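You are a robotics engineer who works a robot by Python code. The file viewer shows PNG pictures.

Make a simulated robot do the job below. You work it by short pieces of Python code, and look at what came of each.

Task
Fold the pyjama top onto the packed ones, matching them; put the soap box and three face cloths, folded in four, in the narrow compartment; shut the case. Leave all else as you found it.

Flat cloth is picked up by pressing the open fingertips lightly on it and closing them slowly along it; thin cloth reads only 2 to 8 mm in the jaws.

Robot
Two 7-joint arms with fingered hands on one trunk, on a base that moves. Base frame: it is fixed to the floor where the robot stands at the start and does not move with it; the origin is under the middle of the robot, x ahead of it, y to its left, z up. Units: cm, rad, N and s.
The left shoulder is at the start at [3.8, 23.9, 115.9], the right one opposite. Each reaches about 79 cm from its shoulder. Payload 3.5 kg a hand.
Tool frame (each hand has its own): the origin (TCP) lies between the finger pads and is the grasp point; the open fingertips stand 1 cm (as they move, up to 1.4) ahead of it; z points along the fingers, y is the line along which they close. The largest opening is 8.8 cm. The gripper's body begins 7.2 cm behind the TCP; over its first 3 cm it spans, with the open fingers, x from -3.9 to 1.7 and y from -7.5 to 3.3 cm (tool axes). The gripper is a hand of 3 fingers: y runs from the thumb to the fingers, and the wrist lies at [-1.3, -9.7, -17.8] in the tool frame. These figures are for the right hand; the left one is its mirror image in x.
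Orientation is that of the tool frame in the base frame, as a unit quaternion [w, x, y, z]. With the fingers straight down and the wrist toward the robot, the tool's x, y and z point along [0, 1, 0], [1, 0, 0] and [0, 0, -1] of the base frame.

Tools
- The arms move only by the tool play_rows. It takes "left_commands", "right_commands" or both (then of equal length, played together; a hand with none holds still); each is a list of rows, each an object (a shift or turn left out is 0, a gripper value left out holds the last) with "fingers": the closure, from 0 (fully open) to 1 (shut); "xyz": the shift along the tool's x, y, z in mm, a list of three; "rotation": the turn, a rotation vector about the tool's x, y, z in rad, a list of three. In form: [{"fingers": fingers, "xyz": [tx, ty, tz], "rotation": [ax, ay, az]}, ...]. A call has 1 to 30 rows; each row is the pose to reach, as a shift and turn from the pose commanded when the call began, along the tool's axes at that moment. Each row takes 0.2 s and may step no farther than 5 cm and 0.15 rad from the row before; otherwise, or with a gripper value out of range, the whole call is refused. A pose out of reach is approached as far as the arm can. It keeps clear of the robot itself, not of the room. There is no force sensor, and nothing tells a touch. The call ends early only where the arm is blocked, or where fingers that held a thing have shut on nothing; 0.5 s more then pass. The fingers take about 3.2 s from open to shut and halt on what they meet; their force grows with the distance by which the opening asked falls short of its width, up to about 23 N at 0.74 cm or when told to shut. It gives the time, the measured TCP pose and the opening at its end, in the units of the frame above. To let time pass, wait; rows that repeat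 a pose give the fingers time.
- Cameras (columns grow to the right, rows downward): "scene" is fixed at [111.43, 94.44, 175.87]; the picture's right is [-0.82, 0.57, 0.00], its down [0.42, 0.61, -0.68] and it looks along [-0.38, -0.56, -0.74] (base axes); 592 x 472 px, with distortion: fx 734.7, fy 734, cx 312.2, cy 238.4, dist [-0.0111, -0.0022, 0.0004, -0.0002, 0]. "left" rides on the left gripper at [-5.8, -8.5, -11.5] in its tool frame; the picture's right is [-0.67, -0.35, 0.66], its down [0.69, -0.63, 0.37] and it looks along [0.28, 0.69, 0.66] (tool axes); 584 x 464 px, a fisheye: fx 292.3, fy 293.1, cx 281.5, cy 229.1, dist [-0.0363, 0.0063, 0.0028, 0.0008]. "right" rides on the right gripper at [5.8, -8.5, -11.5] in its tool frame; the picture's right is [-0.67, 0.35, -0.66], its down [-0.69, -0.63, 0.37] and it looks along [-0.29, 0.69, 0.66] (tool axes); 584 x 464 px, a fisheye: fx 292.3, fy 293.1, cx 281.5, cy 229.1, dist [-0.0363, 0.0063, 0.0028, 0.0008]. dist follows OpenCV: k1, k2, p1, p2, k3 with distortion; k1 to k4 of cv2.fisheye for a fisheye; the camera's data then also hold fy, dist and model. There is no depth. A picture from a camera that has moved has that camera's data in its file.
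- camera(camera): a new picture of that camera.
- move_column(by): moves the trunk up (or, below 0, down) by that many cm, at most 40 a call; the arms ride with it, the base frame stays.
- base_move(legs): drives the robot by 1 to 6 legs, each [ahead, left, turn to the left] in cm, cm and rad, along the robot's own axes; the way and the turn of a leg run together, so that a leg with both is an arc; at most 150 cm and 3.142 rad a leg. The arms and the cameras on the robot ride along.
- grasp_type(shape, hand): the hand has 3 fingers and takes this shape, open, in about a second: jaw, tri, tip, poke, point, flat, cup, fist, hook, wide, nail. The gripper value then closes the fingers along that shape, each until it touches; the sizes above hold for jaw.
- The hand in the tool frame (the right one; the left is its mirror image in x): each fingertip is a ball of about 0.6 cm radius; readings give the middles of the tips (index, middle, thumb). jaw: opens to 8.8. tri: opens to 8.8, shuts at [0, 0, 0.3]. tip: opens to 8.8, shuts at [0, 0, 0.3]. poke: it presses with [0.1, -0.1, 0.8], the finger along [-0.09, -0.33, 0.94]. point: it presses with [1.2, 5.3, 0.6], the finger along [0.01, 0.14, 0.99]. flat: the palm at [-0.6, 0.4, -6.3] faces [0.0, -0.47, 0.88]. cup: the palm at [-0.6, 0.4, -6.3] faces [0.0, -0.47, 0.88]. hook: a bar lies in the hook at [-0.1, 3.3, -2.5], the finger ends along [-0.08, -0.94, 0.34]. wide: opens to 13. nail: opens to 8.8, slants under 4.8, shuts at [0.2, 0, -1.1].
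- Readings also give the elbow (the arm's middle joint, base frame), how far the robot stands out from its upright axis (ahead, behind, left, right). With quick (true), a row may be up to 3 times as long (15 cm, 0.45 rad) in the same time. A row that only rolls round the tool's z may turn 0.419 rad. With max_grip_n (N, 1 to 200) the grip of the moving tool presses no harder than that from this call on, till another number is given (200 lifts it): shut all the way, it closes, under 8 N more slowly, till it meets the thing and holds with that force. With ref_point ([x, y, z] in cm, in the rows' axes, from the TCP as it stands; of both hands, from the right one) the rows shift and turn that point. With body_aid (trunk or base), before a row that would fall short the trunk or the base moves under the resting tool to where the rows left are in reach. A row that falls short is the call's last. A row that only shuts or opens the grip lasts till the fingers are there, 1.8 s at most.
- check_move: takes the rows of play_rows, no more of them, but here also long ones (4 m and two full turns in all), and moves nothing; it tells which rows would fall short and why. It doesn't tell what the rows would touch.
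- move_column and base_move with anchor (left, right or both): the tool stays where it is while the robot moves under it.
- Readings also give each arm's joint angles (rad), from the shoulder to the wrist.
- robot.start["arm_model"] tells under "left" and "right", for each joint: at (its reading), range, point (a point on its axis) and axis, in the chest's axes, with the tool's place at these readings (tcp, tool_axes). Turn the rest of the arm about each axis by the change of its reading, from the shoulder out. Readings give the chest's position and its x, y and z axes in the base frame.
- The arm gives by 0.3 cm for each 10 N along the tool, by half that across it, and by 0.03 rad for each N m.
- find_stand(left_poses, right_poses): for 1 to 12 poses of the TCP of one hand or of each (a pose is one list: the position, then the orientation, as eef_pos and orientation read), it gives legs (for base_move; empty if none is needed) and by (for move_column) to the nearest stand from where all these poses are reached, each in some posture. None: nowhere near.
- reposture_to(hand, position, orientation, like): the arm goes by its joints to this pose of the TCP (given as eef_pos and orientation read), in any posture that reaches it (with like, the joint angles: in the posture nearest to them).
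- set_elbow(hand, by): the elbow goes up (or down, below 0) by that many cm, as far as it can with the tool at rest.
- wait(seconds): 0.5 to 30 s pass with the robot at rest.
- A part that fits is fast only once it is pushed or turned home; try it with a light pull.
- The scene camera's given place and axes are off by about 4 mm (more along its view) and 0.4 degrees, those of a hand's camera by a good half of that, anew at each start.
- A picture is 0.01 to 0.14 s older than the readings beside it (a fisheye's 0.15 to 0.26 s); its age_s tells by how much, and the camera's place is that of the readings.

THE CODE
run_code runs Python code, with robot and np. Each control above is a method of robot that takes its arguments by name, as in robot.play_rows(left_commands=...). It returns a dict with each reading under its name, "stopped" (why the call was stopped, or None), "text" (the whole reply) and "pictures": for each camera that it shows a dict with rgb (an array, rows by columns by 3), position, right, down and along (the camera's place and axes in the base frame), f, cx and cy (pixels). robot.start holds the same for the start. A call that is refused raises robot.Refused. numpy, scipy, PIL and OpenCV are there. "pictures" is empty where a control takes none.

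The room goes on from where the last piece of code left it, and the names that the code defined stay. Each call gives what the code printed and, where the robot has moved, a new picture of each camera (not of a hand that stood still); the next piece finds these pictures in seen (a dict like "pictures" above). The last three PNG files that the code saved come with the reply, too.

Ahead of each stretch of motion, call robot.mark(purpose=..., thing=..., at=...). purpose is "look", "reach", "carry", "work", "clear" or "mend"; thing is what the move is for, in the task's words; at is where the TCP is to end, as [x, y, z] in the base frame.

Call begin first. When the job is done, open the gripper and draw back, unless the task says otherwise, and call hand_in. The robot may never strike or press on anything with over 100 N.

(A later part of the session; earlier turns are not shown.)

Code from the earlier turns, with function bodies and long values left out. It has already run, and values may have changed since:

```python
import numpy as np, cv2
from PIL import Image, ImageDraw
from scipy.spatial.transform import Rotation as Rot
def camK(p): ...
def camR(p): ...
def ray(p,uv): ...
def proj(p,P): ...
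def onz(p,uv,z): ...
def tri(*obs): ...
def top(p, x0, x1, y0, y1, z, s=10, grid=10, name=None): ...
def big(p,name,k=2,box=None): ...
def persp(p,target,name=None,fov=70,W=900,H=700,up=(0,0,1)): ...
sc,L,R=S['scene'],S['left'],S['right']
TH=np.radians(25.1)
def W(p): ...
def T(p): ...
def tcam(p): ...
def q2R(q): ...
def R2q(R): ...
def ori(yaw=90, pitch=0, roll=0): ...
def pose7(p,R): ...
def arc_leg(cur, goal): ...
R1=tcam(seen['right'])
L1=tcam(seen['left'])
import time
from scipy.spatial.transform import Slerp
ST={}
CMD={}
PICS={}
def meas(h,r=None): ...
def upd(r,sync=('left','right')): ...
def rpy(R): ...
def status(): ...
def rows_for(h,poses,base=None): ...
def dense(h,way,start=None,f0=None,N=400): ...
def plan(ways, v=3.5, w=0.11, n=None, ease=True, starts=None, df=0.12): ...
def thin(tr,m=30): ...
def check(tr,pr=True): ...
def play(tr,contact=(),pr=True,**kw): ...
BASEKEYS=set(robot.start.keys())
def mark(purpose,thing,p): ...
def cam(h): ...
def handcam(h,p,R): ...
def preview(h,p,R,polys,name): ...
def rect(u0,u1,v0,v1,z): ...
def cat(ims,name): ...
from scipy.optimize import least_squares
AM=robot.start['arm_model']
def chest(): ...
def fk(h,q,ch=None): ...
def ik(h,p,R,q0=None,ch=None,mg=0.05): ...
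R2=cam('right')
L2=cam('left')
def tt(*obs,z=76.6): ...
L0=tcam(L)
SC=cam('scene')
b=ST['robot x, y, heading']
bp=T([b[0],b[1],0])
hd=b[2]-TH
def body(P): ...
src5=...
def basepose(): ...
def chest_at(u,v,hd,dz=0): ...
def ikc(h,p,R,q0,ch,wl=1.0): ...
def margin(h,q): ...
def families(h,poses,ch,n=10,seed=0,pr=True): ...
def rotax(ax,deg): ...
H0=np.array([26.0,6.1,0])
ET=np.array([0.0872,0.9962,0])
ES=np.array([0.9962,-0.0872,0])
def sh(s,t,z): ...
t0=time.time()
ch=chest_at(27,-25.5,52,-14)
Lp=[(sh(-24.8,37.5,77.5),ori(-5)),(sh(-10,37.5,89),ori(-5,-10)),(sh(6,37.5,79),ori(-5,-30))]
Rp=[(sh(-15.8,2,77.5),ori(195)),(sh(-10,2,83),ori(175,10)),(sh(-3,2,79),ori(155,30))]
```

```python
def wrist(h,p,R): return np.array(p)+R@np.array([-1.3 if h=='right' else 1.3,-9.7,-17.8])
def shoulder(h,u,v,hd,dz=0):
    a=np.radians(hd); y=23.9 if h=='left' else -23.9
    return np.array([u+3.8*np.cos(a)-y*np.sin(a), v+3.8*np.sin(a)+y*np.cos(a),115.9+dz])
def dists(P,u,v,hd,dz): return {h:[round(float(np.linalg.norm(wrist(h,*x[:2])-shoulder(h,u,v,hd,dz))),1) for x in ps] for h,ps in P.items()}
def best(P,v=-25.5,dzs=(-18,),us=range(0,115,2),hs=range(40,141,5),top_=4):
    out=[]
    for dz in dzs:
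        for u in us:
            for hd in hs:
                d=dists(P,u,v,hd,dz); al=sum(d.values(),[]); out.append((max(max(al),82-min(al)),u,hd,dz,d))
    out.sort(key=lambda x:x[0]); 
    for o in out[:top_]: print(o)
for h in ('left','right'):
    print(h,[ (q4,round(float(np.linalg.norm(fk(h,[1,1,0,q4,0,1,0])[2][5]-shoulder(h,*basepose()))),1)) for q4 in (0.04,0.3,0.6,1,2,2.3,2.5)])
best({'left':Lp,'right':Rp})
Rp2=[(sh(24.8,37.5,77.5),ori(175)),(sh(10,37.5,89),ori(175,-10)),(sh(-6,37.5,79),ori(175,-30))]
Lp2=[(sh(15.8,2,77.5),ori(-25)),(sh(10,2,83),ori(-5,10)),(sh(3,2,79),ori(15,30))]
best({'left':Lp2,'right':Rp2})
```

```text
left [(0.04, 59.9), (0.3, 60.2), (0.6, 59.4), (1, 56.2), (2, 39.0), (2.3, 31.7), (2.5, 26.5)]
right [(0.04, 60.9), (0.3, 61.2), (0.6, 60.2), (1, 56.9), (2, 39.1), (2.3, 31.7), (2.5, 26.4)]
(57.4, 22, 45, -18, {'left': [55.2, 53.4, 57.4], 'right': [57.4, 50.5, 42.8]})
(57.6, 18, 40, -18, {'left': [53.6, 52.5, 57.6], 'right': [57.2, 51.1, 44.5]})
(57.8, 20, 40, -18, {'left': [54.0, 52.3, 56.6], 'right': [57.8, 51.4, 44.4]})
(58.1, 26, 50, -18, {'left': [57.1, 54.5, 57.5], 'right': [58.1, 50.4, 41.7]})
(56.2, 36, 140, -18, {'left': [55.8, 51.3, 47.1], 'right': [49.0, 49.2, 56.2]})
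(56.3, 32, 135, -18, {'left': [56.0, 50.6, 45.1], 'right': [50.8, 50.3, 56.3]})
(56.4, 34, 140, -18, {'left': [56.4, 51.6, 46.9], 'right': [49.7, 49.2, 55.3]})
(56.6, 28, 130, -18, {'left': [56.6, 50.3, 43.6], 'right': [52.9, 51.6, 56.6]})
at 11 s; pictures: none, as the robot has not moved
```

```python
ch=chest_at(23,-23.3,70,-16)
Lp=[(sh(-24.8,37.3,77.5),ori(5)),(sh(-10,37.3,89),rotax(ES,12)@ori(0,-10)),(sh(6,37.3,79),rotax(ES,20)@ori(-5,-25))]
Rp=[(sh(-15.8,2,77.5),ori(185)),(sh(-10,2,83),ori(175,10)),(sh(-3,2,79),ori(160,30))]
print(dists({'left':Lp,'right':Rp},23,-23.3,70,-16))
fl=families('left',Lp,ch,n=14); fr=families('right',Rp,ch,n=14)
```

```text
{'left': [58.0, 54.6, 58.1], 'right': [48.0, 41.1, 33.9]}
left err 0.00 margin 0.08
     [1.56, 0.4, 1.9, 0.85, 1.39, 2.27, 0.28] elb [9.0, 21.0, 98.0]
     [1.91, -0.02, 1.85, 1.22, 1.32, 2.1, 0.4] elb [23.0, 15.0, 105.0]
     [1.86, -0.32, 1.94, 0.96, 1.43, 1.39, 1.07] elb [29.0, 9.0, 100.0]
left err 0.01 margin 0.06
     [1.56, 0.4, 1.9, 0.85, -0.11, -2.27, -1.22] elb [9.0, 21.0, 98.0]
     [1.9, -0.02, 1.82, 1.22, -0.35, -2.13, -1.28] elb [23.0, 15.0, 104.0]
     [1.62, -0.34, 1.39, 0.96, -0.45, -1.65, -1.08] elb [27.0, 9.0, 95.0]
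left err 0.00 margin 0.78
     [1.18, 1.16, -1.01, 0.84, -1.44, 1.54, 1.36] elb [-10.0, 18.0, 98.0]
     [1.55, 1.12, -1.18, 1.21, -1.67, 1.41, 1.88] elb [-6.0, 19.0, 105.0]
     [1.67, 0.58, -1.5, 0.96, -1.92, 1.23, 2.22] elb [10.0, 21.0, 102.0]
left err 3.90 margin 0.02
     [1.73, 1.11, -2.36, 0.84, -2.7, -1.3, -1.37] elb [-6.0, 19.0, 106.0]
     [2.17, 0.91, -2.55, 1.08, -2.84, -1.07, -1.22] elb [2.0, 18.0, 116.0]
     [1.73, 0.18, -2.55, 0.05, -2.84, -1.47, -0.79] elb [20.0, 17.0, 98.0]
left err 0.00 margin 0.80
     [0.97, 0.87, -0.06, 0.83, 2.02, -2.01, -0.6] elb [-7.0, 18.0, 91.0]
     [1.23, 0.85, -0.41, 1.2, 1.94, -1.92, -0.23] elb [-2.0, 20.0, 96.0]
     [1.39, 0.45, -0.79, 0.95, 1.47, -1.64, -0.2] elb [11.0, 20.0, 95.0]
right err 0.00 margin 0.32
     [2.24, 0.02, -1.89, 1.52, -0.39, 0.41, 2.07] elb [41.0, 3.0, 112.0]
     [2.25, 0.35, -1.89, 1.88, -0.11, 0.14, 1.97] elb [50.0, 1.0, 116.0]
     [1.61, 0.69, -1.71, 2.19, -0.03, -0.31, 1.62] elb [66.0, -1.0, 101.0]
right err 0.01 margin 0.35
     [1.58, 0.03, -1.29, 1.52, -1.9, 1.13, 2.55] elb [48.0, 5.0, 95.0]
     [1.26, 0.18, -0.96, 1.87, -2.27, 1.4, 2.64] elb [54.0, 1.0, 88.0]
     [0.61, 0.27, -0.73, 2.17, -2.5, 1.29, 2.49] elb [58.0, -13.0, 74.0]
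right err 0.01 margin 0.24
     [2.49, -0.1, -2.12, 1.51, -2.3, -0.49, -1.63] elb [36.0, -1.0, 116.0]
     [2.38, 0.29, -2.01, 1.87, -2.13, -0.22, -2.02] elb [48.0, 0.0, 119.0]
     [1.35, 0.7, -1.46, 2.19, -2.62, 0.4, -2.57] elb [67.0, -3.0, 94.0]
right err 0.00 margin 0.33
     [1.6, 0.04, -1.31, 1.52, 1.87, -1.09, 0.01] elb [48.0, 5.0, 96.0]
     [1.52, 0.33, -1.21, 1.88, 1.71, -1.0, 0.25] elb [57.0, 3.0, 96.0]
     [0.97, 0.58, -1.08, 2.18, 1.19, -0.77, 0.26] elb [66.0, -7.0, 84.0]
at 11 s; pictures: none, as the robot has not moved
```

```python
def drive(u,v,hd,**kw):
    g=W([u,v,0]); leg=arc_leg(ST['robot x, y, heading'],(g[0],g[1],TH+np.radians(hd)))
    r=robot.base_move(legs=[leg],**kw); upd(r)
    ex={k:v for k,v in r.items() if k not in BASEKEYS}
    if ex: print('extra',ex)
    status(); return r
def column(by,**kw):
    r=robot.move_column(by=float(by),**kw); upd(r); status(); return r
def repost(h,p,R,like=None):
    x=pose7(p,R); kw={} if like is None else {'like':[float(a) for a in like]}
    r=robot.reposture_to(hand=h,position=x[:3],orientation=x[3:],**kw); upd(r,sync=(h,)); status(); return r
mark('reach','pyjama top, left sleeve and hem corner',sh(-24.8,37.3,84))
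drive(23,-23.5,70)
tr=plan({'left':[(sh(-24.8,35,101),ori(10),0.45)]}); check(tr)
q,e=ikc('right',sh(-13,3,101),ori(185),np.array([1.6,0.04,-1.31,1.52,1.87,-1.09,0.01]),chest()); print(q,e)
```

```text
t 13.7 base [ 22.9 -23.3] 69.0 trunk [-23.5, 21.9] stopped None
  left [ 16.5   32.43 102.19] [74.5  0.   0.2] gap 8.77 elb [-10.  11. 133.] q [-0.74, 2.47, 0.79, 2.0, 1.56, -0.89, 1.6]
  right [ 96.06  -9.81 104.18] [39.6  5.   0.1] gap 8.77 elb [ 72. -41. 125.] q [1.71, 2.22, -1.8, 1.78, -1.9, 0.85, -2.82]
check: left hand would fall short: row 9, 10, 11, 12 (row 9: joint 1, 5 at its end (1 is at the shoulder); short by 0.4 cm and 0.017 rad; another posture of the arm reaches the last pose; with body_aid the robot looks for a place from which the rows are in reach) | left fingertips at the last pose, as now bent (base frame): [[32.4, 56.2, 100.8], [31.7, 57.4, 100.7], [24.0, 50.9, 100.9]]
[ 1.6883959   0.14915299 -1.17379635  1.6020476   2.02957069 -1.24042876
  0.05790158] 0.0006478664614011386
at 14 s; pictures: scene, right, left
```

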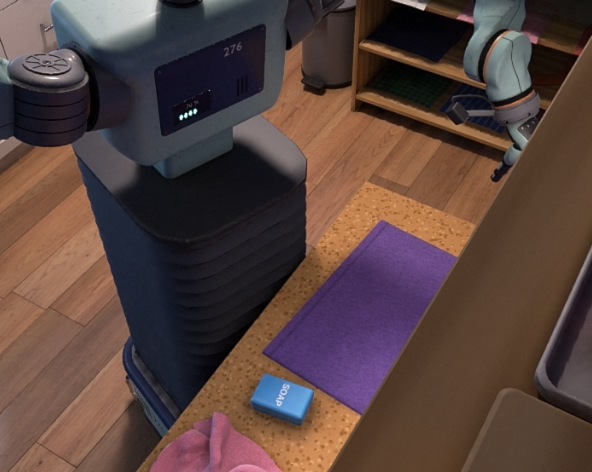

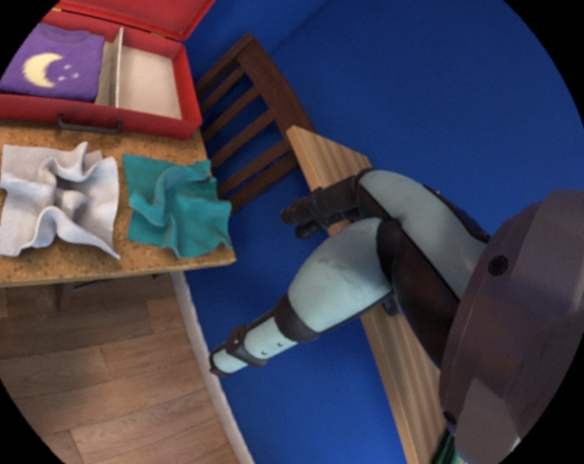

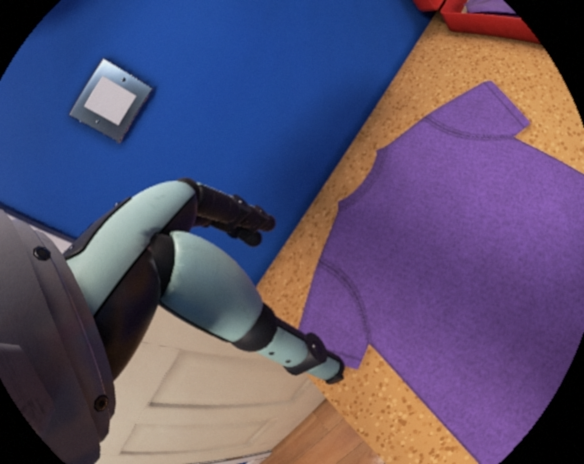

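```python
R3=tcam(seen['right']); L3=tcam(seen['left'])
print('shelf corner',tri((R3,(290,128)),(R2,(736/2,795/2))))
def jpath(h,q1,n=8):
    q0=np.array(ST[h+'_joint angles'])
    for s in np.linspace(0,1,n):
        a,b,c=fk(h,q0*(1-s)+q1*s); print('  ',a.round(0),'wr',c[5].round(0),'elb',c[3].round(0))
pl,Rl=sh(-24.8,35,101),ori(10); pr_,Rr=sh(-13,3,101),ori(185)
ql,e=ikc('left',pl,Rl,np.array([0.97,0.87,-0.06,0.83,2.02,-2.01,-0.6]),chest()); print(ql.round(2),e); jpath('left',ql)
qr=q; print(qr.round(2)); jpath('right',qr)
top(L3,-5,75,10,65,76.6,s=13,grid=5,name='a.png'); top(R3,70,125,-5,30,76.6,s=18,grid=5,name='b.png')
```

```text
shelf corner (array([118.51,  13.28,  96.34]), [0.42, 0.42])
[ 0.9   1.05 -0.1   1.15  2.2  -2.02 -0.27] 0.0008553424366981478
   [ 17.  32. 102.] wr [ 13.  23. 120.] elb [-10.  11. 133.]
   [  6.  38. 111.] wr [  5.  26. 127.] elb [-15.   7. 133.]
   [ -4.  40. 115.] wr [ -3.  28. 131.] elb [-20.   4. 130.]
   [-11.  40. 115.] wr [-11.  29. 132.] elb [-23.   3. 125.]
   [-14.  40. 111.] wr [-16.  31. 129.] elb [-23.   5. 119.]
   [-12.  41. 106.] wr [-17.  34. 125.] elb [-22.   8. 114.]
   [ -5.  42. 102.] wr [-13.  38. 121.] elb [-18.  12. 110.]
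   [  4.  43. 101.] wr [ -5.  43. 119.] elb [-11.  17. 109.]
[ 1.69  0.15 -1.17  1.6   2.03 -1.24  0.06]
   [ 96. -10. 104.] wr [ 88. -18. 121.] elb [ 72. -41. 125.]
   [ 85.  10. 109.] wr [ 85.  -6. 122.] elb [ 76. -33. 126.]
   [ 72.  23. 117.] wr [ 78.   4. 122.] elb [ 77. -24. 126.]
   [ 63.  31. 122.] wr [ 69.  12. 121.] elb [ 75. -16. 124.]
   [ 53.  37. 120.] wr [ 58.  17. 120.] elb [ 72.  -8. 123.]
   [ 41.  37. 112.] wr [ 46.  19. 119.] elb [ 66.  -1. 121.]
   [ 26.  28. 104.] wr [ 34.  17. 119.] elb [ 59.   3. 118.]
   [ 13.  10. 101.] wr [ 23.  12. 119.] elb [ 50.   5. 116.]
at 14 s; pictures: a.png, b.png
```

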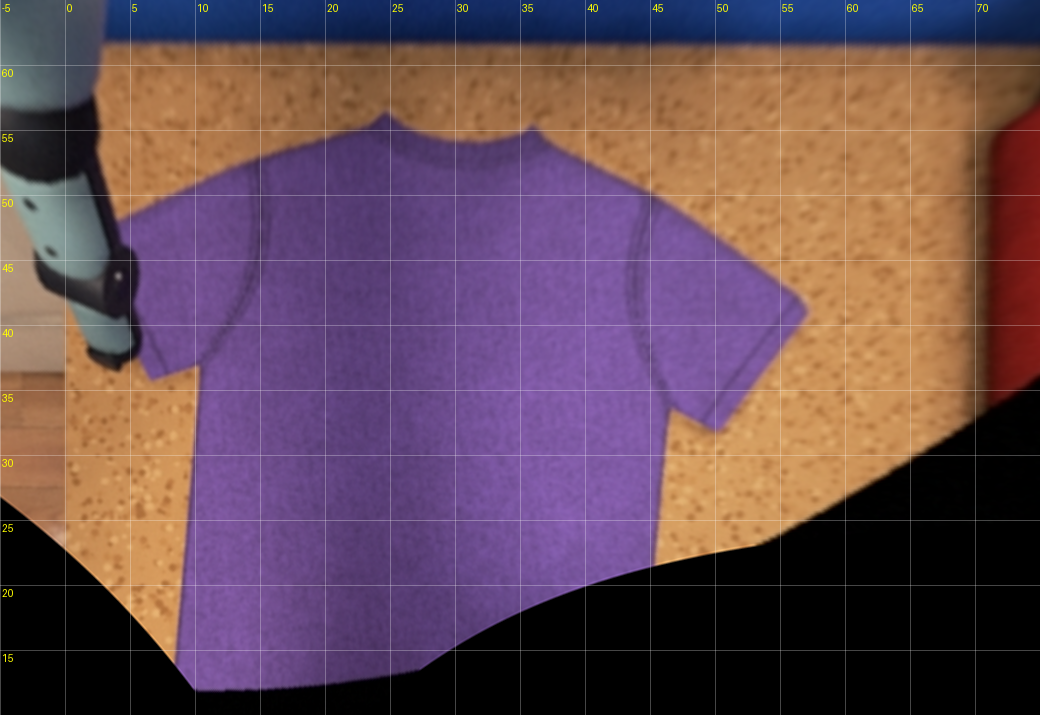

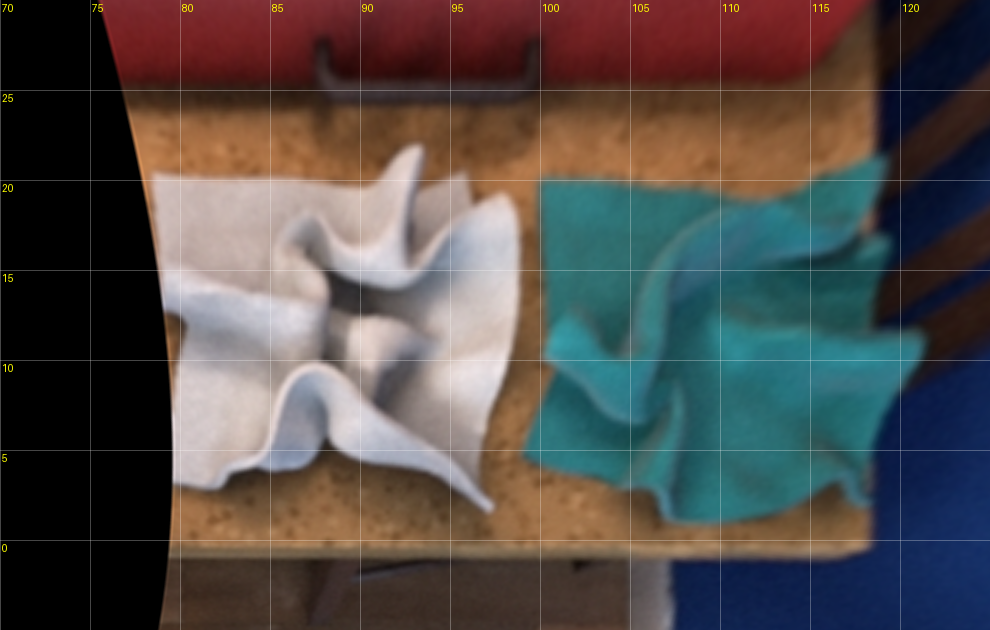

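```python
repost('left',pl,Rl,ql)
mark('reach','pyjama top, left hem corner',sh(-15.8,2,84))
repost('right',pr_,Rr,qr)
column(-15)
print(ST['chest position'],ST['chest axes'])
L4=cam('left'); R4=cam('right'); SC=cam('scene')
```

```text
t 16.4 base [ 22.9 -23.3] 69.0 trunk [-23.5, 21.9] stopped None
  left [  4.33  43.15 101.  ] [10. -0.  0.] gap 8.77 elb [-12.  16. 109.] q [0.89, 1.07, -0.13, 1.18, 2.22, -2.0, -0.27]
  right [ 96.07  -9.79 104.18] [39.6  5.   0.1] gap 8.77 elb [ 72. -41. 125.] q [1.71, 2.22, -1.8, 1.78, -1.91, 0.85, -2.82]
t 21.6 base [ 22.9 -23.3] 69.2 trunk [-23.5, 21.9] stopped None
  left [  4.17  43.25 100.94] [10.1 -0.1 -0.1] gap 8.77 elb [-12.  16. 109.] q [0.89, 1.07, -0.13, 1.18, 2.22, -1.99, -0.26]
  right [ 13.26  10.21 101.  ] [-174.9   -0.     0.3] gap 8.77 elb [ 51.   5. 116.] q [1.69, 0.16, -1.18, 1.63, 2.03, -1.23, 0.07]
t 24.1 base [ 22.9 -23.3] 69.2 trunk [-8.5, 36.9] stopped None
  left [ 4.2  43.12 86.17] [10.   0.1  0.3] gap 8.77 elb [-17.  17.  96.] q [0.79, 1.48, -0.1, 1.51, 2.46, -1.7, -0.3]
  right [13.28 10.11 86.18] [-174.8    0.    -0.3] gap 8.77 elb [ 51.  12. 101.] q [2.0, 0.21, -1.17, 1.81, 1.95, -1.21, 0.34]
[72.5, 9.5, 99.13] [[-0.0671, 0.9334, -0.3526], [-0.9974, -0.0725, -0.002], [-0.0275, 0.3515, 0.9358]]
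at 24 s; pictures: scene, right, left
```

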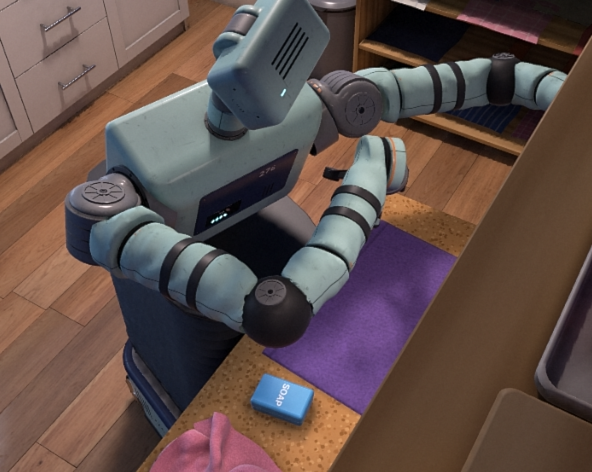

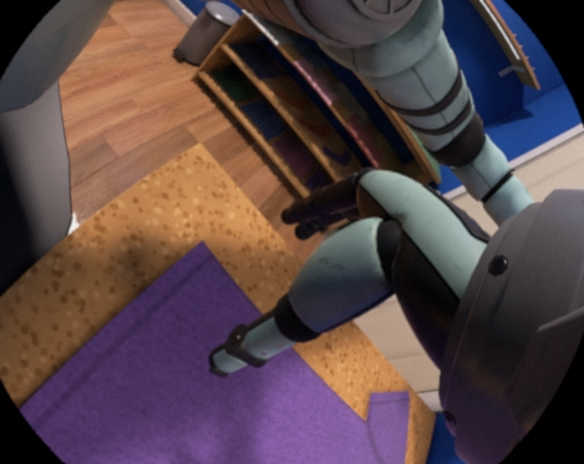

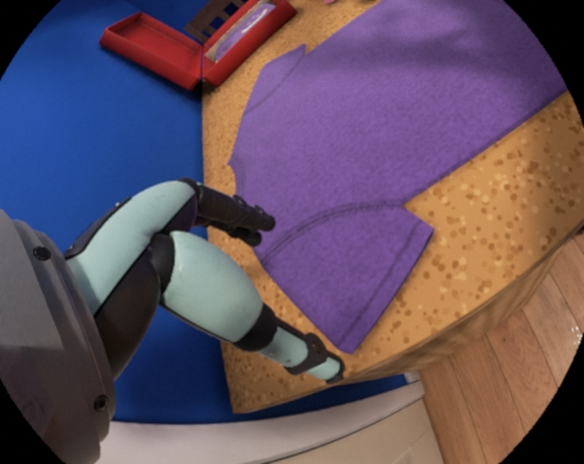

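```python
print(chest()[0], [fk(h,ST[h+'_joint angles'])[2][1].round(1) for h in ('left','right')])
cat([top(L4,-3,20,30,53,76.6,s=25,grid=2),top(R4,-3,20,-3,20,76.6,s=25,grid=2)],'a.png')
cat([top(L2,-3,20,30,53,76.6,s=25,grid=2),top(L2,-3,20,-3,20,76.6,s=25,grid=2)],'b.png')
cat([top(R1,-3,20,30,53,76.6,s=25,grid=2),top(L1,-3,20,-3,20,76.6,s=25,grid=2)],'c.png')
```

```text
[ 25.77006437 -15.82612657  99.13      ] [array([ 5.5, -2.6, 97.9]), array([ 49.8, -18.4,  99.8])]
at 24 s; pictures: a.png, b.png, c.png
```

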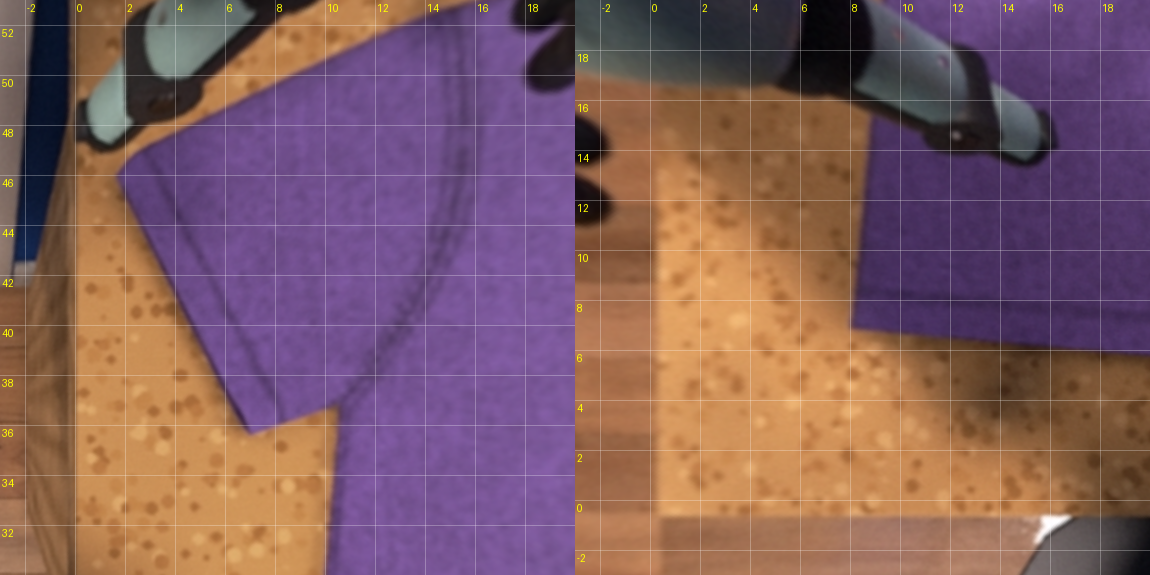

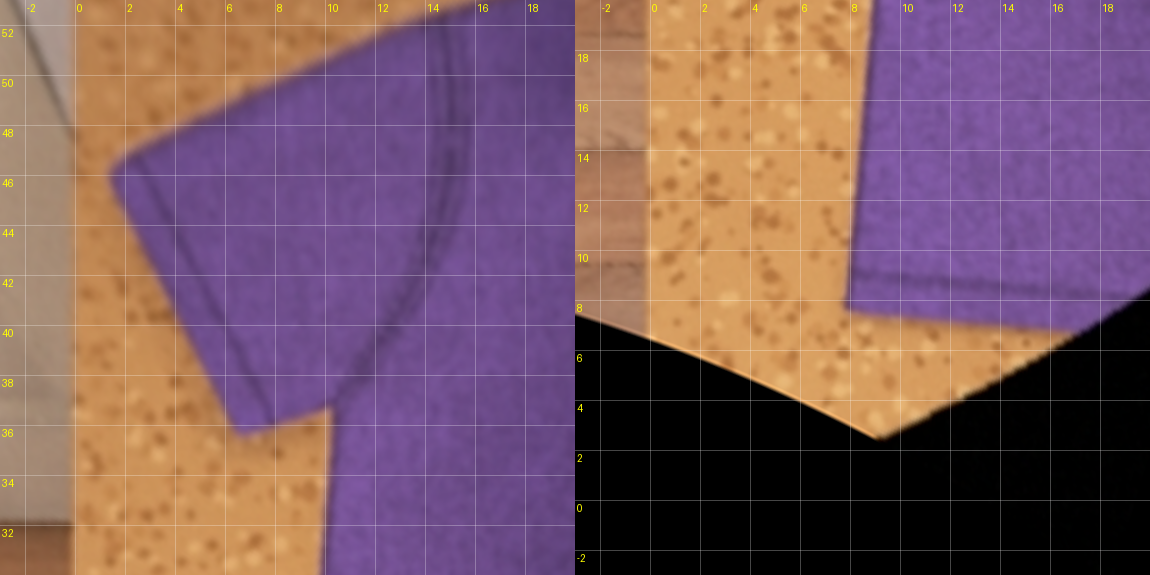

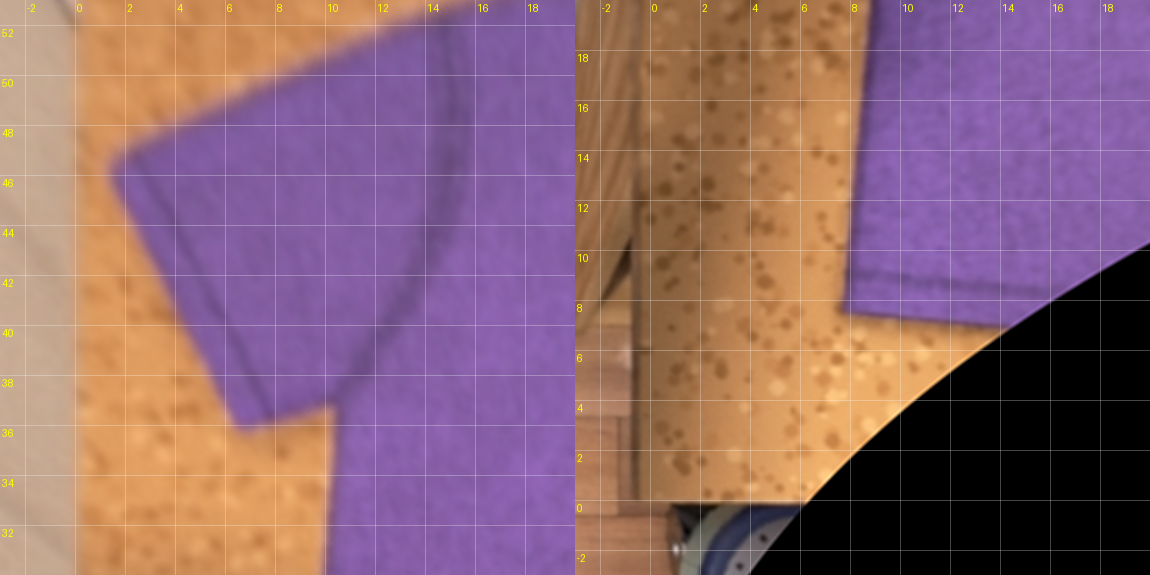

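```python
R0=tcam(R)
VIEWS=[('left',L0),('left',L1),('left',L2),('left',L3),('left',L4),('right',R0),('right',R1),('right',R2),('right',R3),('right',R4),('scene',tcam(sc))]
def tablemask(im):
    hsv=cv2.cvtColor(im,cv2.COLOR_RGB2HSV); return (hsv[...,0]>=8)&(hsv[...,0]<=22)&(hsv[...,1]>90)&(hsv[...,2]>70)
def matches(VIEWS,z=76.5,s=10):
    u0,u1,v0,v1=0.5,118,0.5,61
    tops=[]
    for h,p in VIEWS:
        im=np.array(top(p,u0,u1,v0,v1,z,s=s,grid=0)); g=cv2.cvtColor(im,cv2.COLOR_RGB2GRAY).astype(np.float32)
        g=cv2.GaussianBlur(g,(0,0),1.5)-cv2.GaussianBlur(g,(0,0),8); m=cv2.erode(tablemask(im).astype(np.uint8),np.ones((7,7)))
        tops.append((g,m))
    M=[]; hw=22; sr=12
    for i in range(len(VIEWS)):
        for j in range(i+1,len(VIEWS)):
            gi,mi=tops[i]; gj,mj=tops[j]; c=0
            for y in range(hw+sr,gi.shape[0]-hw-sr,18):
                for x in range(hw+sr,gi.shape[1]-hw-sr,18):
                    if mi[y-hw:y+hw,x-hw:x+hw].mean()<0.97 or mj[y-hw:y+hw,x-hw:x+hw].mean()<0.9: continue
                    r_=cv2.matchTemplate(gj[y-hw-sr:y+hw+sr,x-hw-sr:x+hw+sr],gi[y-hw:y+hw,x-hw:x+hw],cv2.TM_CCOEFF_NORMED)
                    _,mx,_,(a,b)=cv2.minMaxLoc(r_)
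                    if mx<0.7 or a in(0,2*sr) or b in (0,2*sr): continue
                    da=(r_[b,a-1]-r_[b,a+1])/(2*(r_[b,a-1]-2*mx+r_[b,a+1])); db=(r_[b-1,a]-r_[b+1,a])/(2*(r_[b-1,a]-2*mx+r_[b+1,a]))
                    Pi=[u0+x/s,v1-y/s,z]; Pj=[u0+(x+a+da-sr)/s,v1-(y+b+db-sr)/s,z]
                    M.append((i,j,proj(VIEWS[i][1],Pi)[0],proj(VIEWS[j][1],Pj)[0]))
    return M
def corr(p,x):
    q=dict(p); Rc=camR(p); q['position']=p['position']+Rc@x[:3]; Rn=Rc@Rot.from_rotvec(x[3:6]).as_matrix()
    q['right'],q['down'],q['along']=Rn.T; return q
def calib(VIEWS,M):
    names=['left','right','scene']; pairs={}
    for i,j,a,b in M: pairs.setdefault((i,j),[]).append((a,b))
    pairs={k:(np.array([x[0] for x in v]),np.array([x[1] for x in v])) for k,v in pairs.items()}
    n=len(VIEWS)
    def f(x):
        cs=[corr(p,x[6*names.index(h):][:6]) for h,p in VIEWS]
        for k,c in enumerate(cs): c['position']=c['position']+x[19+3*k:22+3*k]
        res=[((onz(cs[i],a,x[18])-onz(cs[j],b,x[18]))[:,:2]/0.08/np.sqrt(max(1,len(a)/8))).ravel() for (i,j),(a,b) in pairs.items()]
        pri=np.r_[x[0:3]/.25,x[3:6]/.005,x[6:9]/.25,x[9:12]/.005,x[12:15]/.5,x[15:18]/.007,x[19:]/0.07]
        return np.r_[np.concatenate(res),pri]
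    x0=np.zeros(19+3*n); x0[18]=76.5
    s=least_squares(f,x0,loss='soft_l1'); C=np.linalg.inv(s.jac.T@s.jac)
    print('pairs',{k:len(v[0]) for k,v in pairs.items()}); print('rms before',np.sqrt(np.mean(f(x0)**2)),'after',np.sqrt(np.mean(s.fun**2)))
    print('z',s.x[18],'+-',np.sqrt(C[18,18])); 
    for k,nm in enumerate(names): print(nm,s.x[6*k:6*k+3].round(2),np.degrees(s.x[6*k+3:6*k+6]).round(2))
    print(s.x[19:].reshape(-1,3).round(2).tolist())
    return {nm:s.x[6*k:6*k+6] for k,nm in enumerate(names)},s.x[18]
M=matches(VIEWS); print(len(M)); CAL,ZT=calib(VIEWS,M)
```

```text
917
pairs {(0, 1): 39, (0, 2): 47, (0, 3): 30, (0, 4): 34, (0, 5): 9, (0, 6): 39, (0, 10): 19, (1, 2): 51, (1, 3): 32, (1, 4): 13, (1, 5): 6, (1, 6): 44, (1, 9): 23, (1, 10): 15, (2, 3): 69, (2, 4): 41, (2, 5): 3, (2, 6): 47, (2, 9): 19, (2, 10): 12, (3, 4): 109, (3, 6): 60, (3, 7): 23, (3, 9): 11, (4, 5): 1, (4, 6): 55, (4, 7): 12, (4, 9): 8, (4, 10): 1, (5, 9): 8, (5, 10): 6, (6, 9): 18, (6, 10): 6, (9, 10): 7}
rms before 2.8922433538997794 after 0.30810992258060144
z 76.11622277368468 +- 0.24035816651214503
left [ 0.2  -0.21 -0.09] [-0.17  0.29  0.06]
right [0.34 0.32 0.11] [-0.17 -0.41 -0.08]
scene [-0.34 -0.08  0.11] [-0.24  0.13 -0.02]
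[[-0.06, -0.15, 0.03], [-0.03, 0.06, -0.16], [-0.03, -0.02, 0.09], [0.04, -0.09, 0.04], [0.01, 0.09, -0.07], [0.08, -0.01, -0.01], [-0.01, -0.02, 0.05], [-0.01, 0.0, 0.0], [0.0, 0.0, -0.0], [0.03, 0.16, -0.04], [0.0, -0.01, -0.0]]
at 24 s; pictures: none, as the robot has not moved
```

```python
def tipsoverlay(h,p,k=6,box=None):
    P,Rm=meas(h); tips=np.array(ST[h+'_fingertips'])@Rm.T+P
    uv=proj(p,tips); box=box or ((190,190,330,390) if h=='right' else (220,190,360,390))
    I=Image.fromarray(p['rgb']).crop(box); I=I.resize((I.width*k,I.height*k),Image.BICUBIC); I=I.point(lambda x:int(255*(x/255)**0.6)); d=ImageDraw.Draw(I)
    for t,(u,v) in zip(tips,uv):
        dv=t-p['position']; dv/=np.linalg.norm(dv); a=np.cross(dv,[0,0,1]); a/=np.linalg.norm(a); b=np.cross(dv,a)
        c=proj(p,[t+0.6*(np.cos(x)*a+np.sin(x)*b) for x in np.linspace(0,6.3,30)])
        d.line([((x+.5-box[0])*k,(y+.5-box[1])*k) for x,y in c],fill=(255,255,0))
    return I
cat([tipsoverlay('left',L4,4),tipsoverlay('left',corr(L4,CAL['left']),4)],'a.png')
cat([tipsoverlay('right',R4,4),tipsoverlay('right',corr(R4,CAL['right']),4)],'b.png')
```

```text
at 24 s; pictures: a.png, b.png
```

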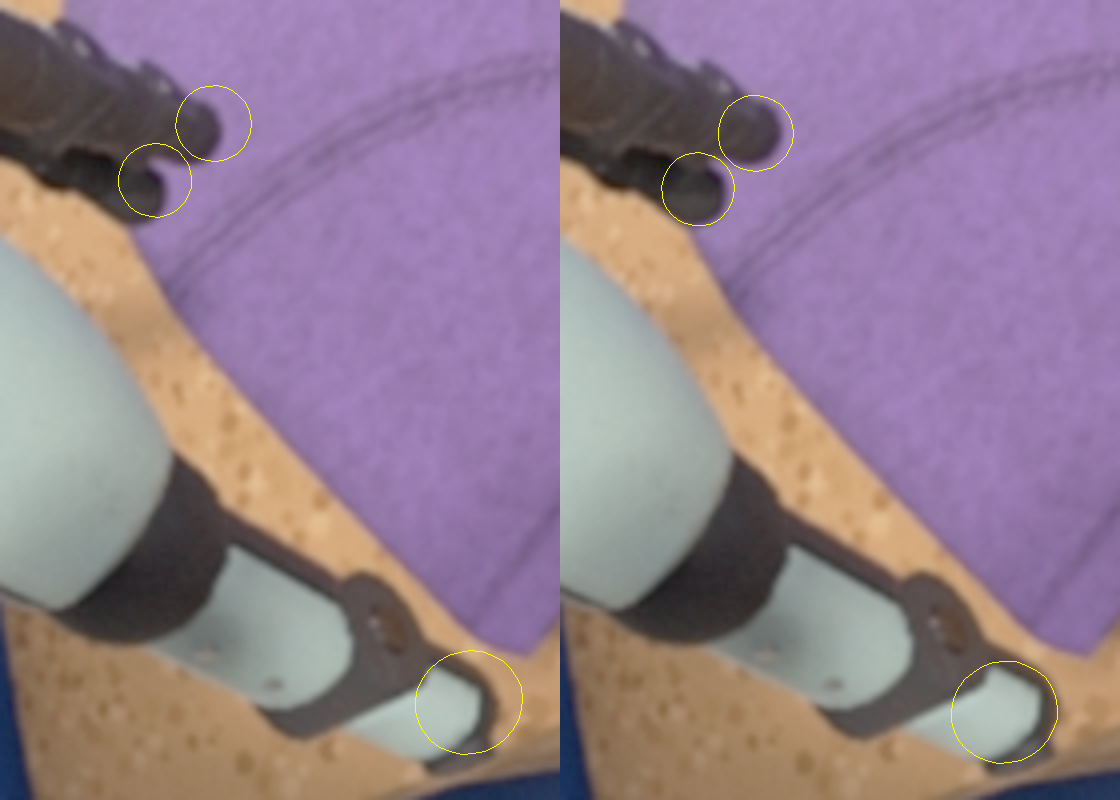

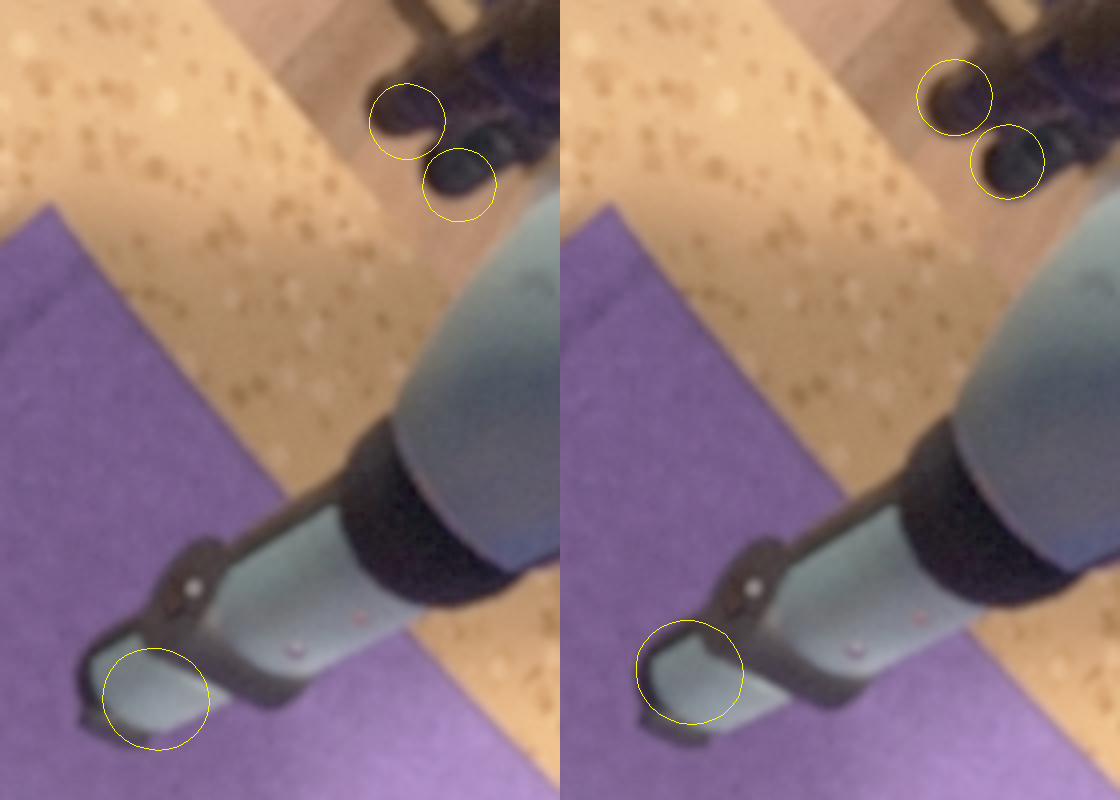

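```python
def cam(h):
    r=robot.camera(camera=h); PICS[h]=corr(tcam(r['pictures'][h]),CAL[h]); return PICS[h]
cL=[corr(p,CAL['left']) for p in (L0,L1,L2,L3,L4)]; cR=[corr(p,CAL['right']) for p in (R0,R1,R2,R3,R4)]; cS=corr(tcam(sc),CAL['scene'])
def raw(p,uv): return proj(p,[uv[0],uv[1],76.6])[0]
print('sleeve bottom',tri((cL[4],raw(L4,(6.95,35.65))),(cL[2],raw(L2,(6.5,35.6))),(cR[1],raw(R1,(6.55,35.8)))))
print('armpit',tri((cL[4],raw(L4,(10.5,36.85))),(cL[2],raw(L2,(10.25,36.75))),(cR[1],raw(R1,(10.35,36.8)))))
print('sleeve top',tri((cL[4],raw(L4,(1.6,45.95))),(cL[2],raw(L2,(1.3,46.0))),(cR[1],raw(R1,(1.35,46.1)))))
print('hem L',tri((cR[4],raw(R4,(8.05,6.9))),(cL[2],raw(L2,(7.8,7.55))),(cL[1],raw(L1,(7.7,7.5)))))
ZT=76.15
top(cL[3],-2,62,25,62,76.4,s=17,grid=2,name='a.png'); top(cR[1],-2,62,0,37,76.4,s=17,grid=2,name='b.png')
top(cR[2],68,120,22,60,79.7,s=20,grid=2,name='c.png')
```

```text
sleeve bottom (array([ 6.93, 35.39, 76.57]), [0.1, 0.03, 0.09])
armpit (array([10.63, 36.61, 76.34]), [0.12, 0.07, 0.05])
sleeve top (array([ 1.65, 45.85, 76.32]), [0.13, 0.08, 0.06])
hem L (array([ 8.13,  7.35, 76.44]), [0.03, 0.02, 0.03])
at 24 s; pictures: a.png, b.png, c.png
```

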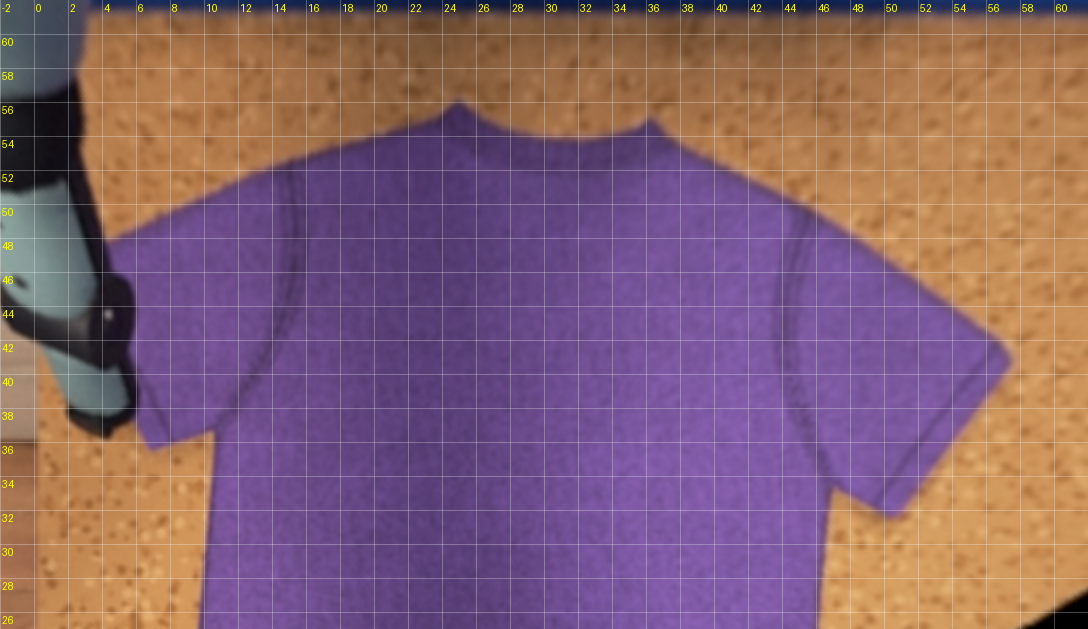

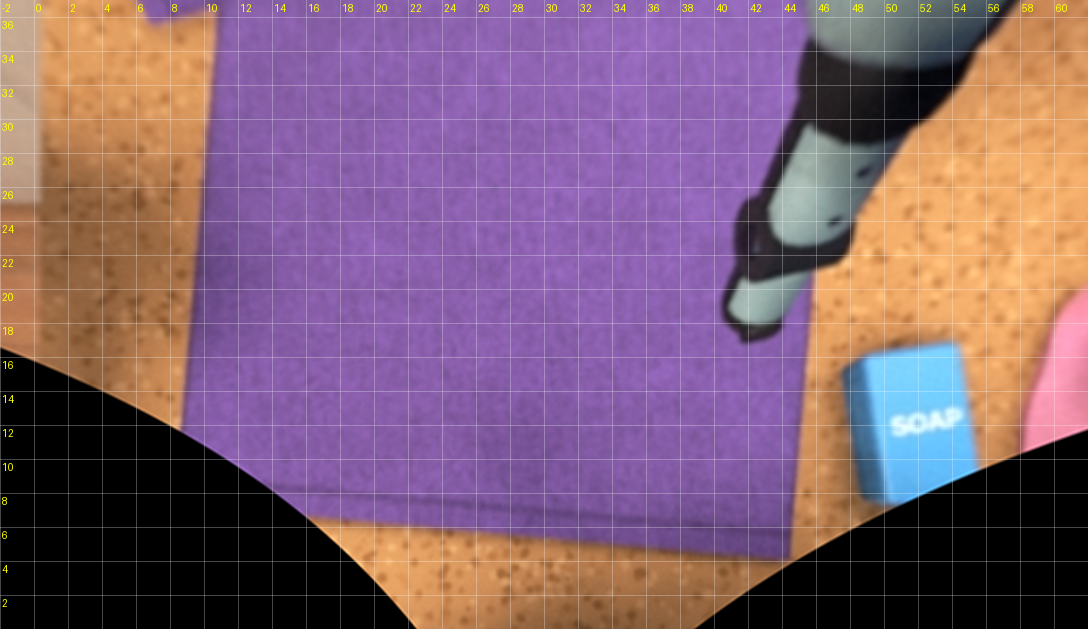

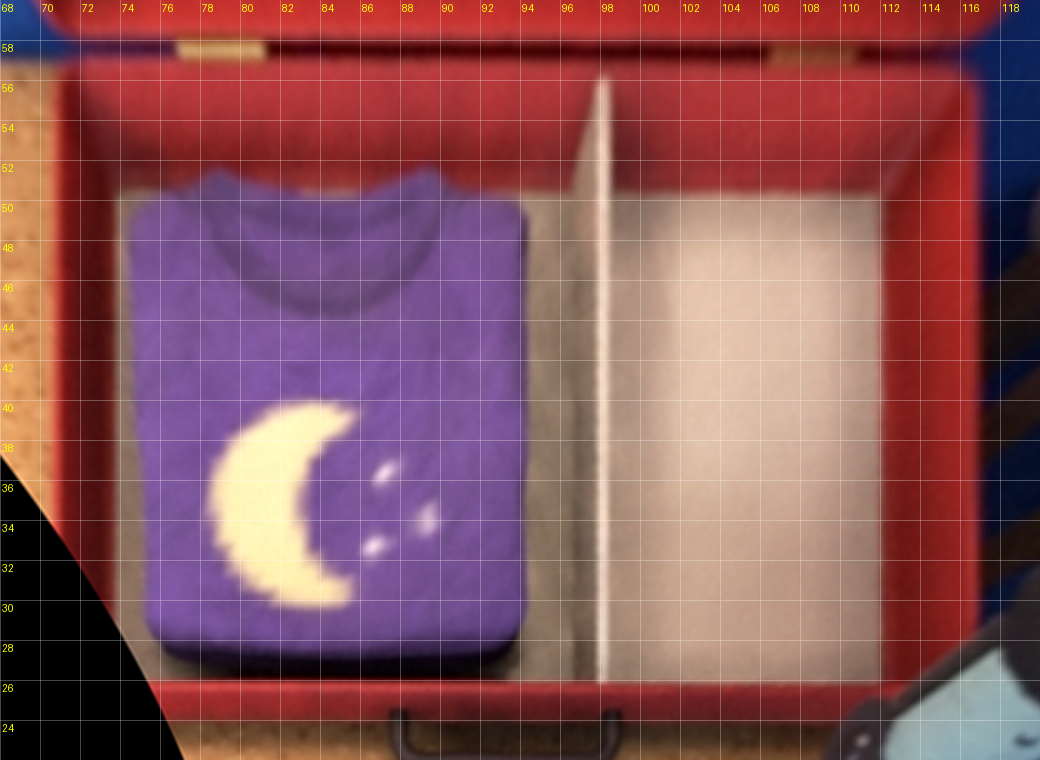

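```python
a5=np.radians(5.1); H0=np.array([26.27,5.72,0]); ET=np.array([np.sin(a5),np.cos(a5),0]); ES=np.array([np.cos(a5),-np.sin(a5),0])
def st(p): d=np.array([p[0],p[1],0])-H0; return round(float(d@ES),1),round(float(d@ET),1)
def dirv(yaw): return np.array([np.cos(np.radians(yaw)),np.sin(np.radians(yaw)),0])
Z=np.array([0,0,1.])
yl,yr=0,195
pL=np.array([2.8,45.2,0])+2.4*dirv(yl); pR=np.array([8.95,8.7,0])-2.4*dirv(yr)
print(pL,pR)
tr=plan({'left':[(pL+78.6*Z,ori(yl),0.58)],'right':[(pR+78.6*Z,ori(yr),0.58)]},df=0.06); check(tr)
mark('reach','pyjama top, left sleeve and hem corner',pL+77.3*Z)
play(tr)
def tipsw(h):
    P,Rm=meas(h); return (np.array(ST[h+'_fingertips'])@Rm.T+P).round(2).tolist()
for h in ('left','right'): print(ST[h+'_fingertips'],tipsw(h))
```

```text
[ 5.2 45.2  0. ] [11.26822198  9.32116571  0.        ]
check: every row is in reach | left fingertips at the last pose, as now bent (base frame): [[32.8, 57.7, 78.2], [32.3, 59.0, 78.1], [23.6, 53.9, 78.3]] | right fingertips at the last pose, as now bent (base frame): [[45.3, 22.7, 78.2], [44.3, 23.7, 78.1], [52.5, 29.4, 78.3]]
extra {"left joints allow a turn about the tool's z of": [0.698, -2.618], "right joints allow a turn about the tool's z of": [0.873, -0.524]}
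t 27.6 base [ 22.9 -23.3] 69.2 trunk [-8.5, 36.9] stopped None
  left [ 5.31 45.18 78.45] [-0.   0.1 -0.5] gap 3.66 elb [-14.  20.  92.] q [0.88, 1.28, -0.21, 1.33, 2.4, -1.8, -0.52]
  right [11.31  9.43 78.41] [-1.652e+02 -1.000e-01  3.000e-01] gap 3.77 elb [49. 11. 95.] q [1.85, 0.08, -1.27, 1.7, 1.9, -1.19, 0.08]
[[-0.49, 2.39, 0.29], [0.94, 2.38, 0.32], [-0.05, -2.51, 0.13]] [[7.7, 44.69, 78.17], [7.69, 46.12, 78.12], [2.8, 45.14, 78.32]]
[[0.5, 2.41, 0.28], [-0.91, 2.48, 0.3], [0.03, -2.45, 0.28]] [[9.11, 8.33, 78.13], [8.68, 9.68, 78.1], [13.69, 10.03, 78.14]]
at 28 s; pictures: scene, right, left
```

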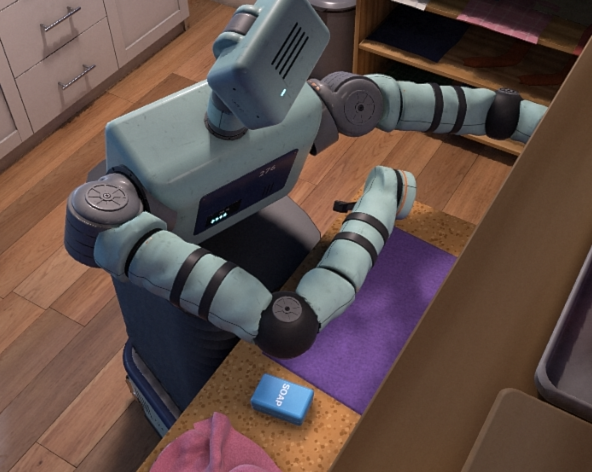

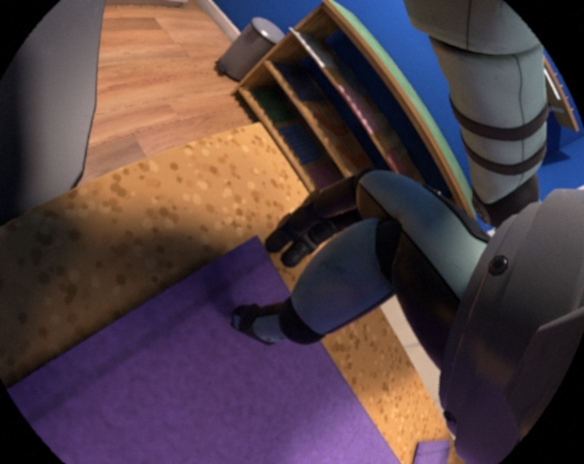

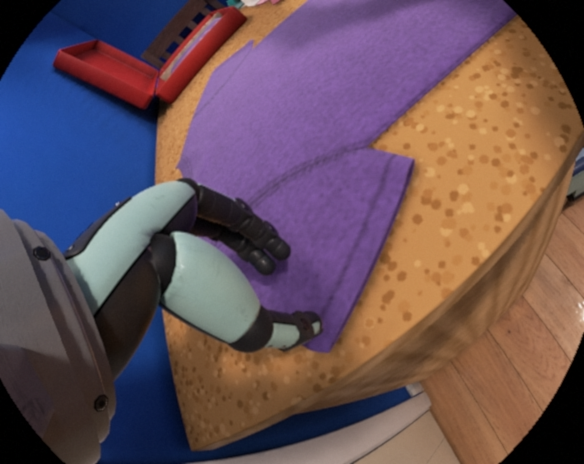

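```python
CMD['left']=(pL+78.6*Z,ori(yl)); CMD['right']=(pR+78.6*Z,ori(yr))
tr={'left':[(pL+z*Z,ori(yl),0.58) for z in (77.9,77.45,77.2)],'right':[(pR+z*Z,ori(yr),0.58) for z in (77.9,77.45,77.2)]}
play(tr,contact=('left','right'))
for h in ('left','right'): print(ST[h+'_fingertips'],tipsw(h))
def zoom(h,k=4,p=None):
    p=p or cam(h); box=(170,190,350,400) if h=='right' else (200,190,380,400)
    I=Image.fromarray(p['rgb']).crop(box); I=I.resize((int(I.width*k),int(I.height*k)),Image.BICUBIC); return I.point(lambda x:int(255*(x/255)**0.75))
cat([zoom('left',3),zoom('right',3)],'a.png')
```

```text
extra {"left joints allow a turn about the tool's z of": [0.698, -2.618], "right joints allow a turn about the tool's z of": [1.047, -0.524]}
t 28.7 base [ 22.9 -23.3] 69.2 trunk [-8.5, 36.9] stopped None
  left [ 5.37 45.16 77.15] [-0.   0.1 -0.5] gap 3.7 elb [-14.  19.  91.] q [0.86, 1.26, -0.21, 1.33, 2.37, -1.78, -0.55]
  right [11.3   9.37 77.12] [-1.652e+02 -1.000e-01  3.000e-01] gap 3.77 elb [49. 11. 94.] q [1.82, 0.07, -1.29, 1.69, 1.87, -1.18, 0.07]
[[-0.49, 2.39, 0.29], [0.94, 2.38, 0.32], [-0.05, -2.51, 0.13]] [[7.76, 44.66, 76.87], [7.75, 46.09, 76.82], [2.86, 45.11, 77.02]]
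[[0.5, 2.41, 0.28], [-0.91, 2.48, 0.3], [0.03, -2.45, 0.28]] [[9.1, 8.27, 76.84], [8.67, 9.61, 76.81], [13.68, 9.97, 76.85]]
at 29 s; pictures: scene, right, left, a.png
```

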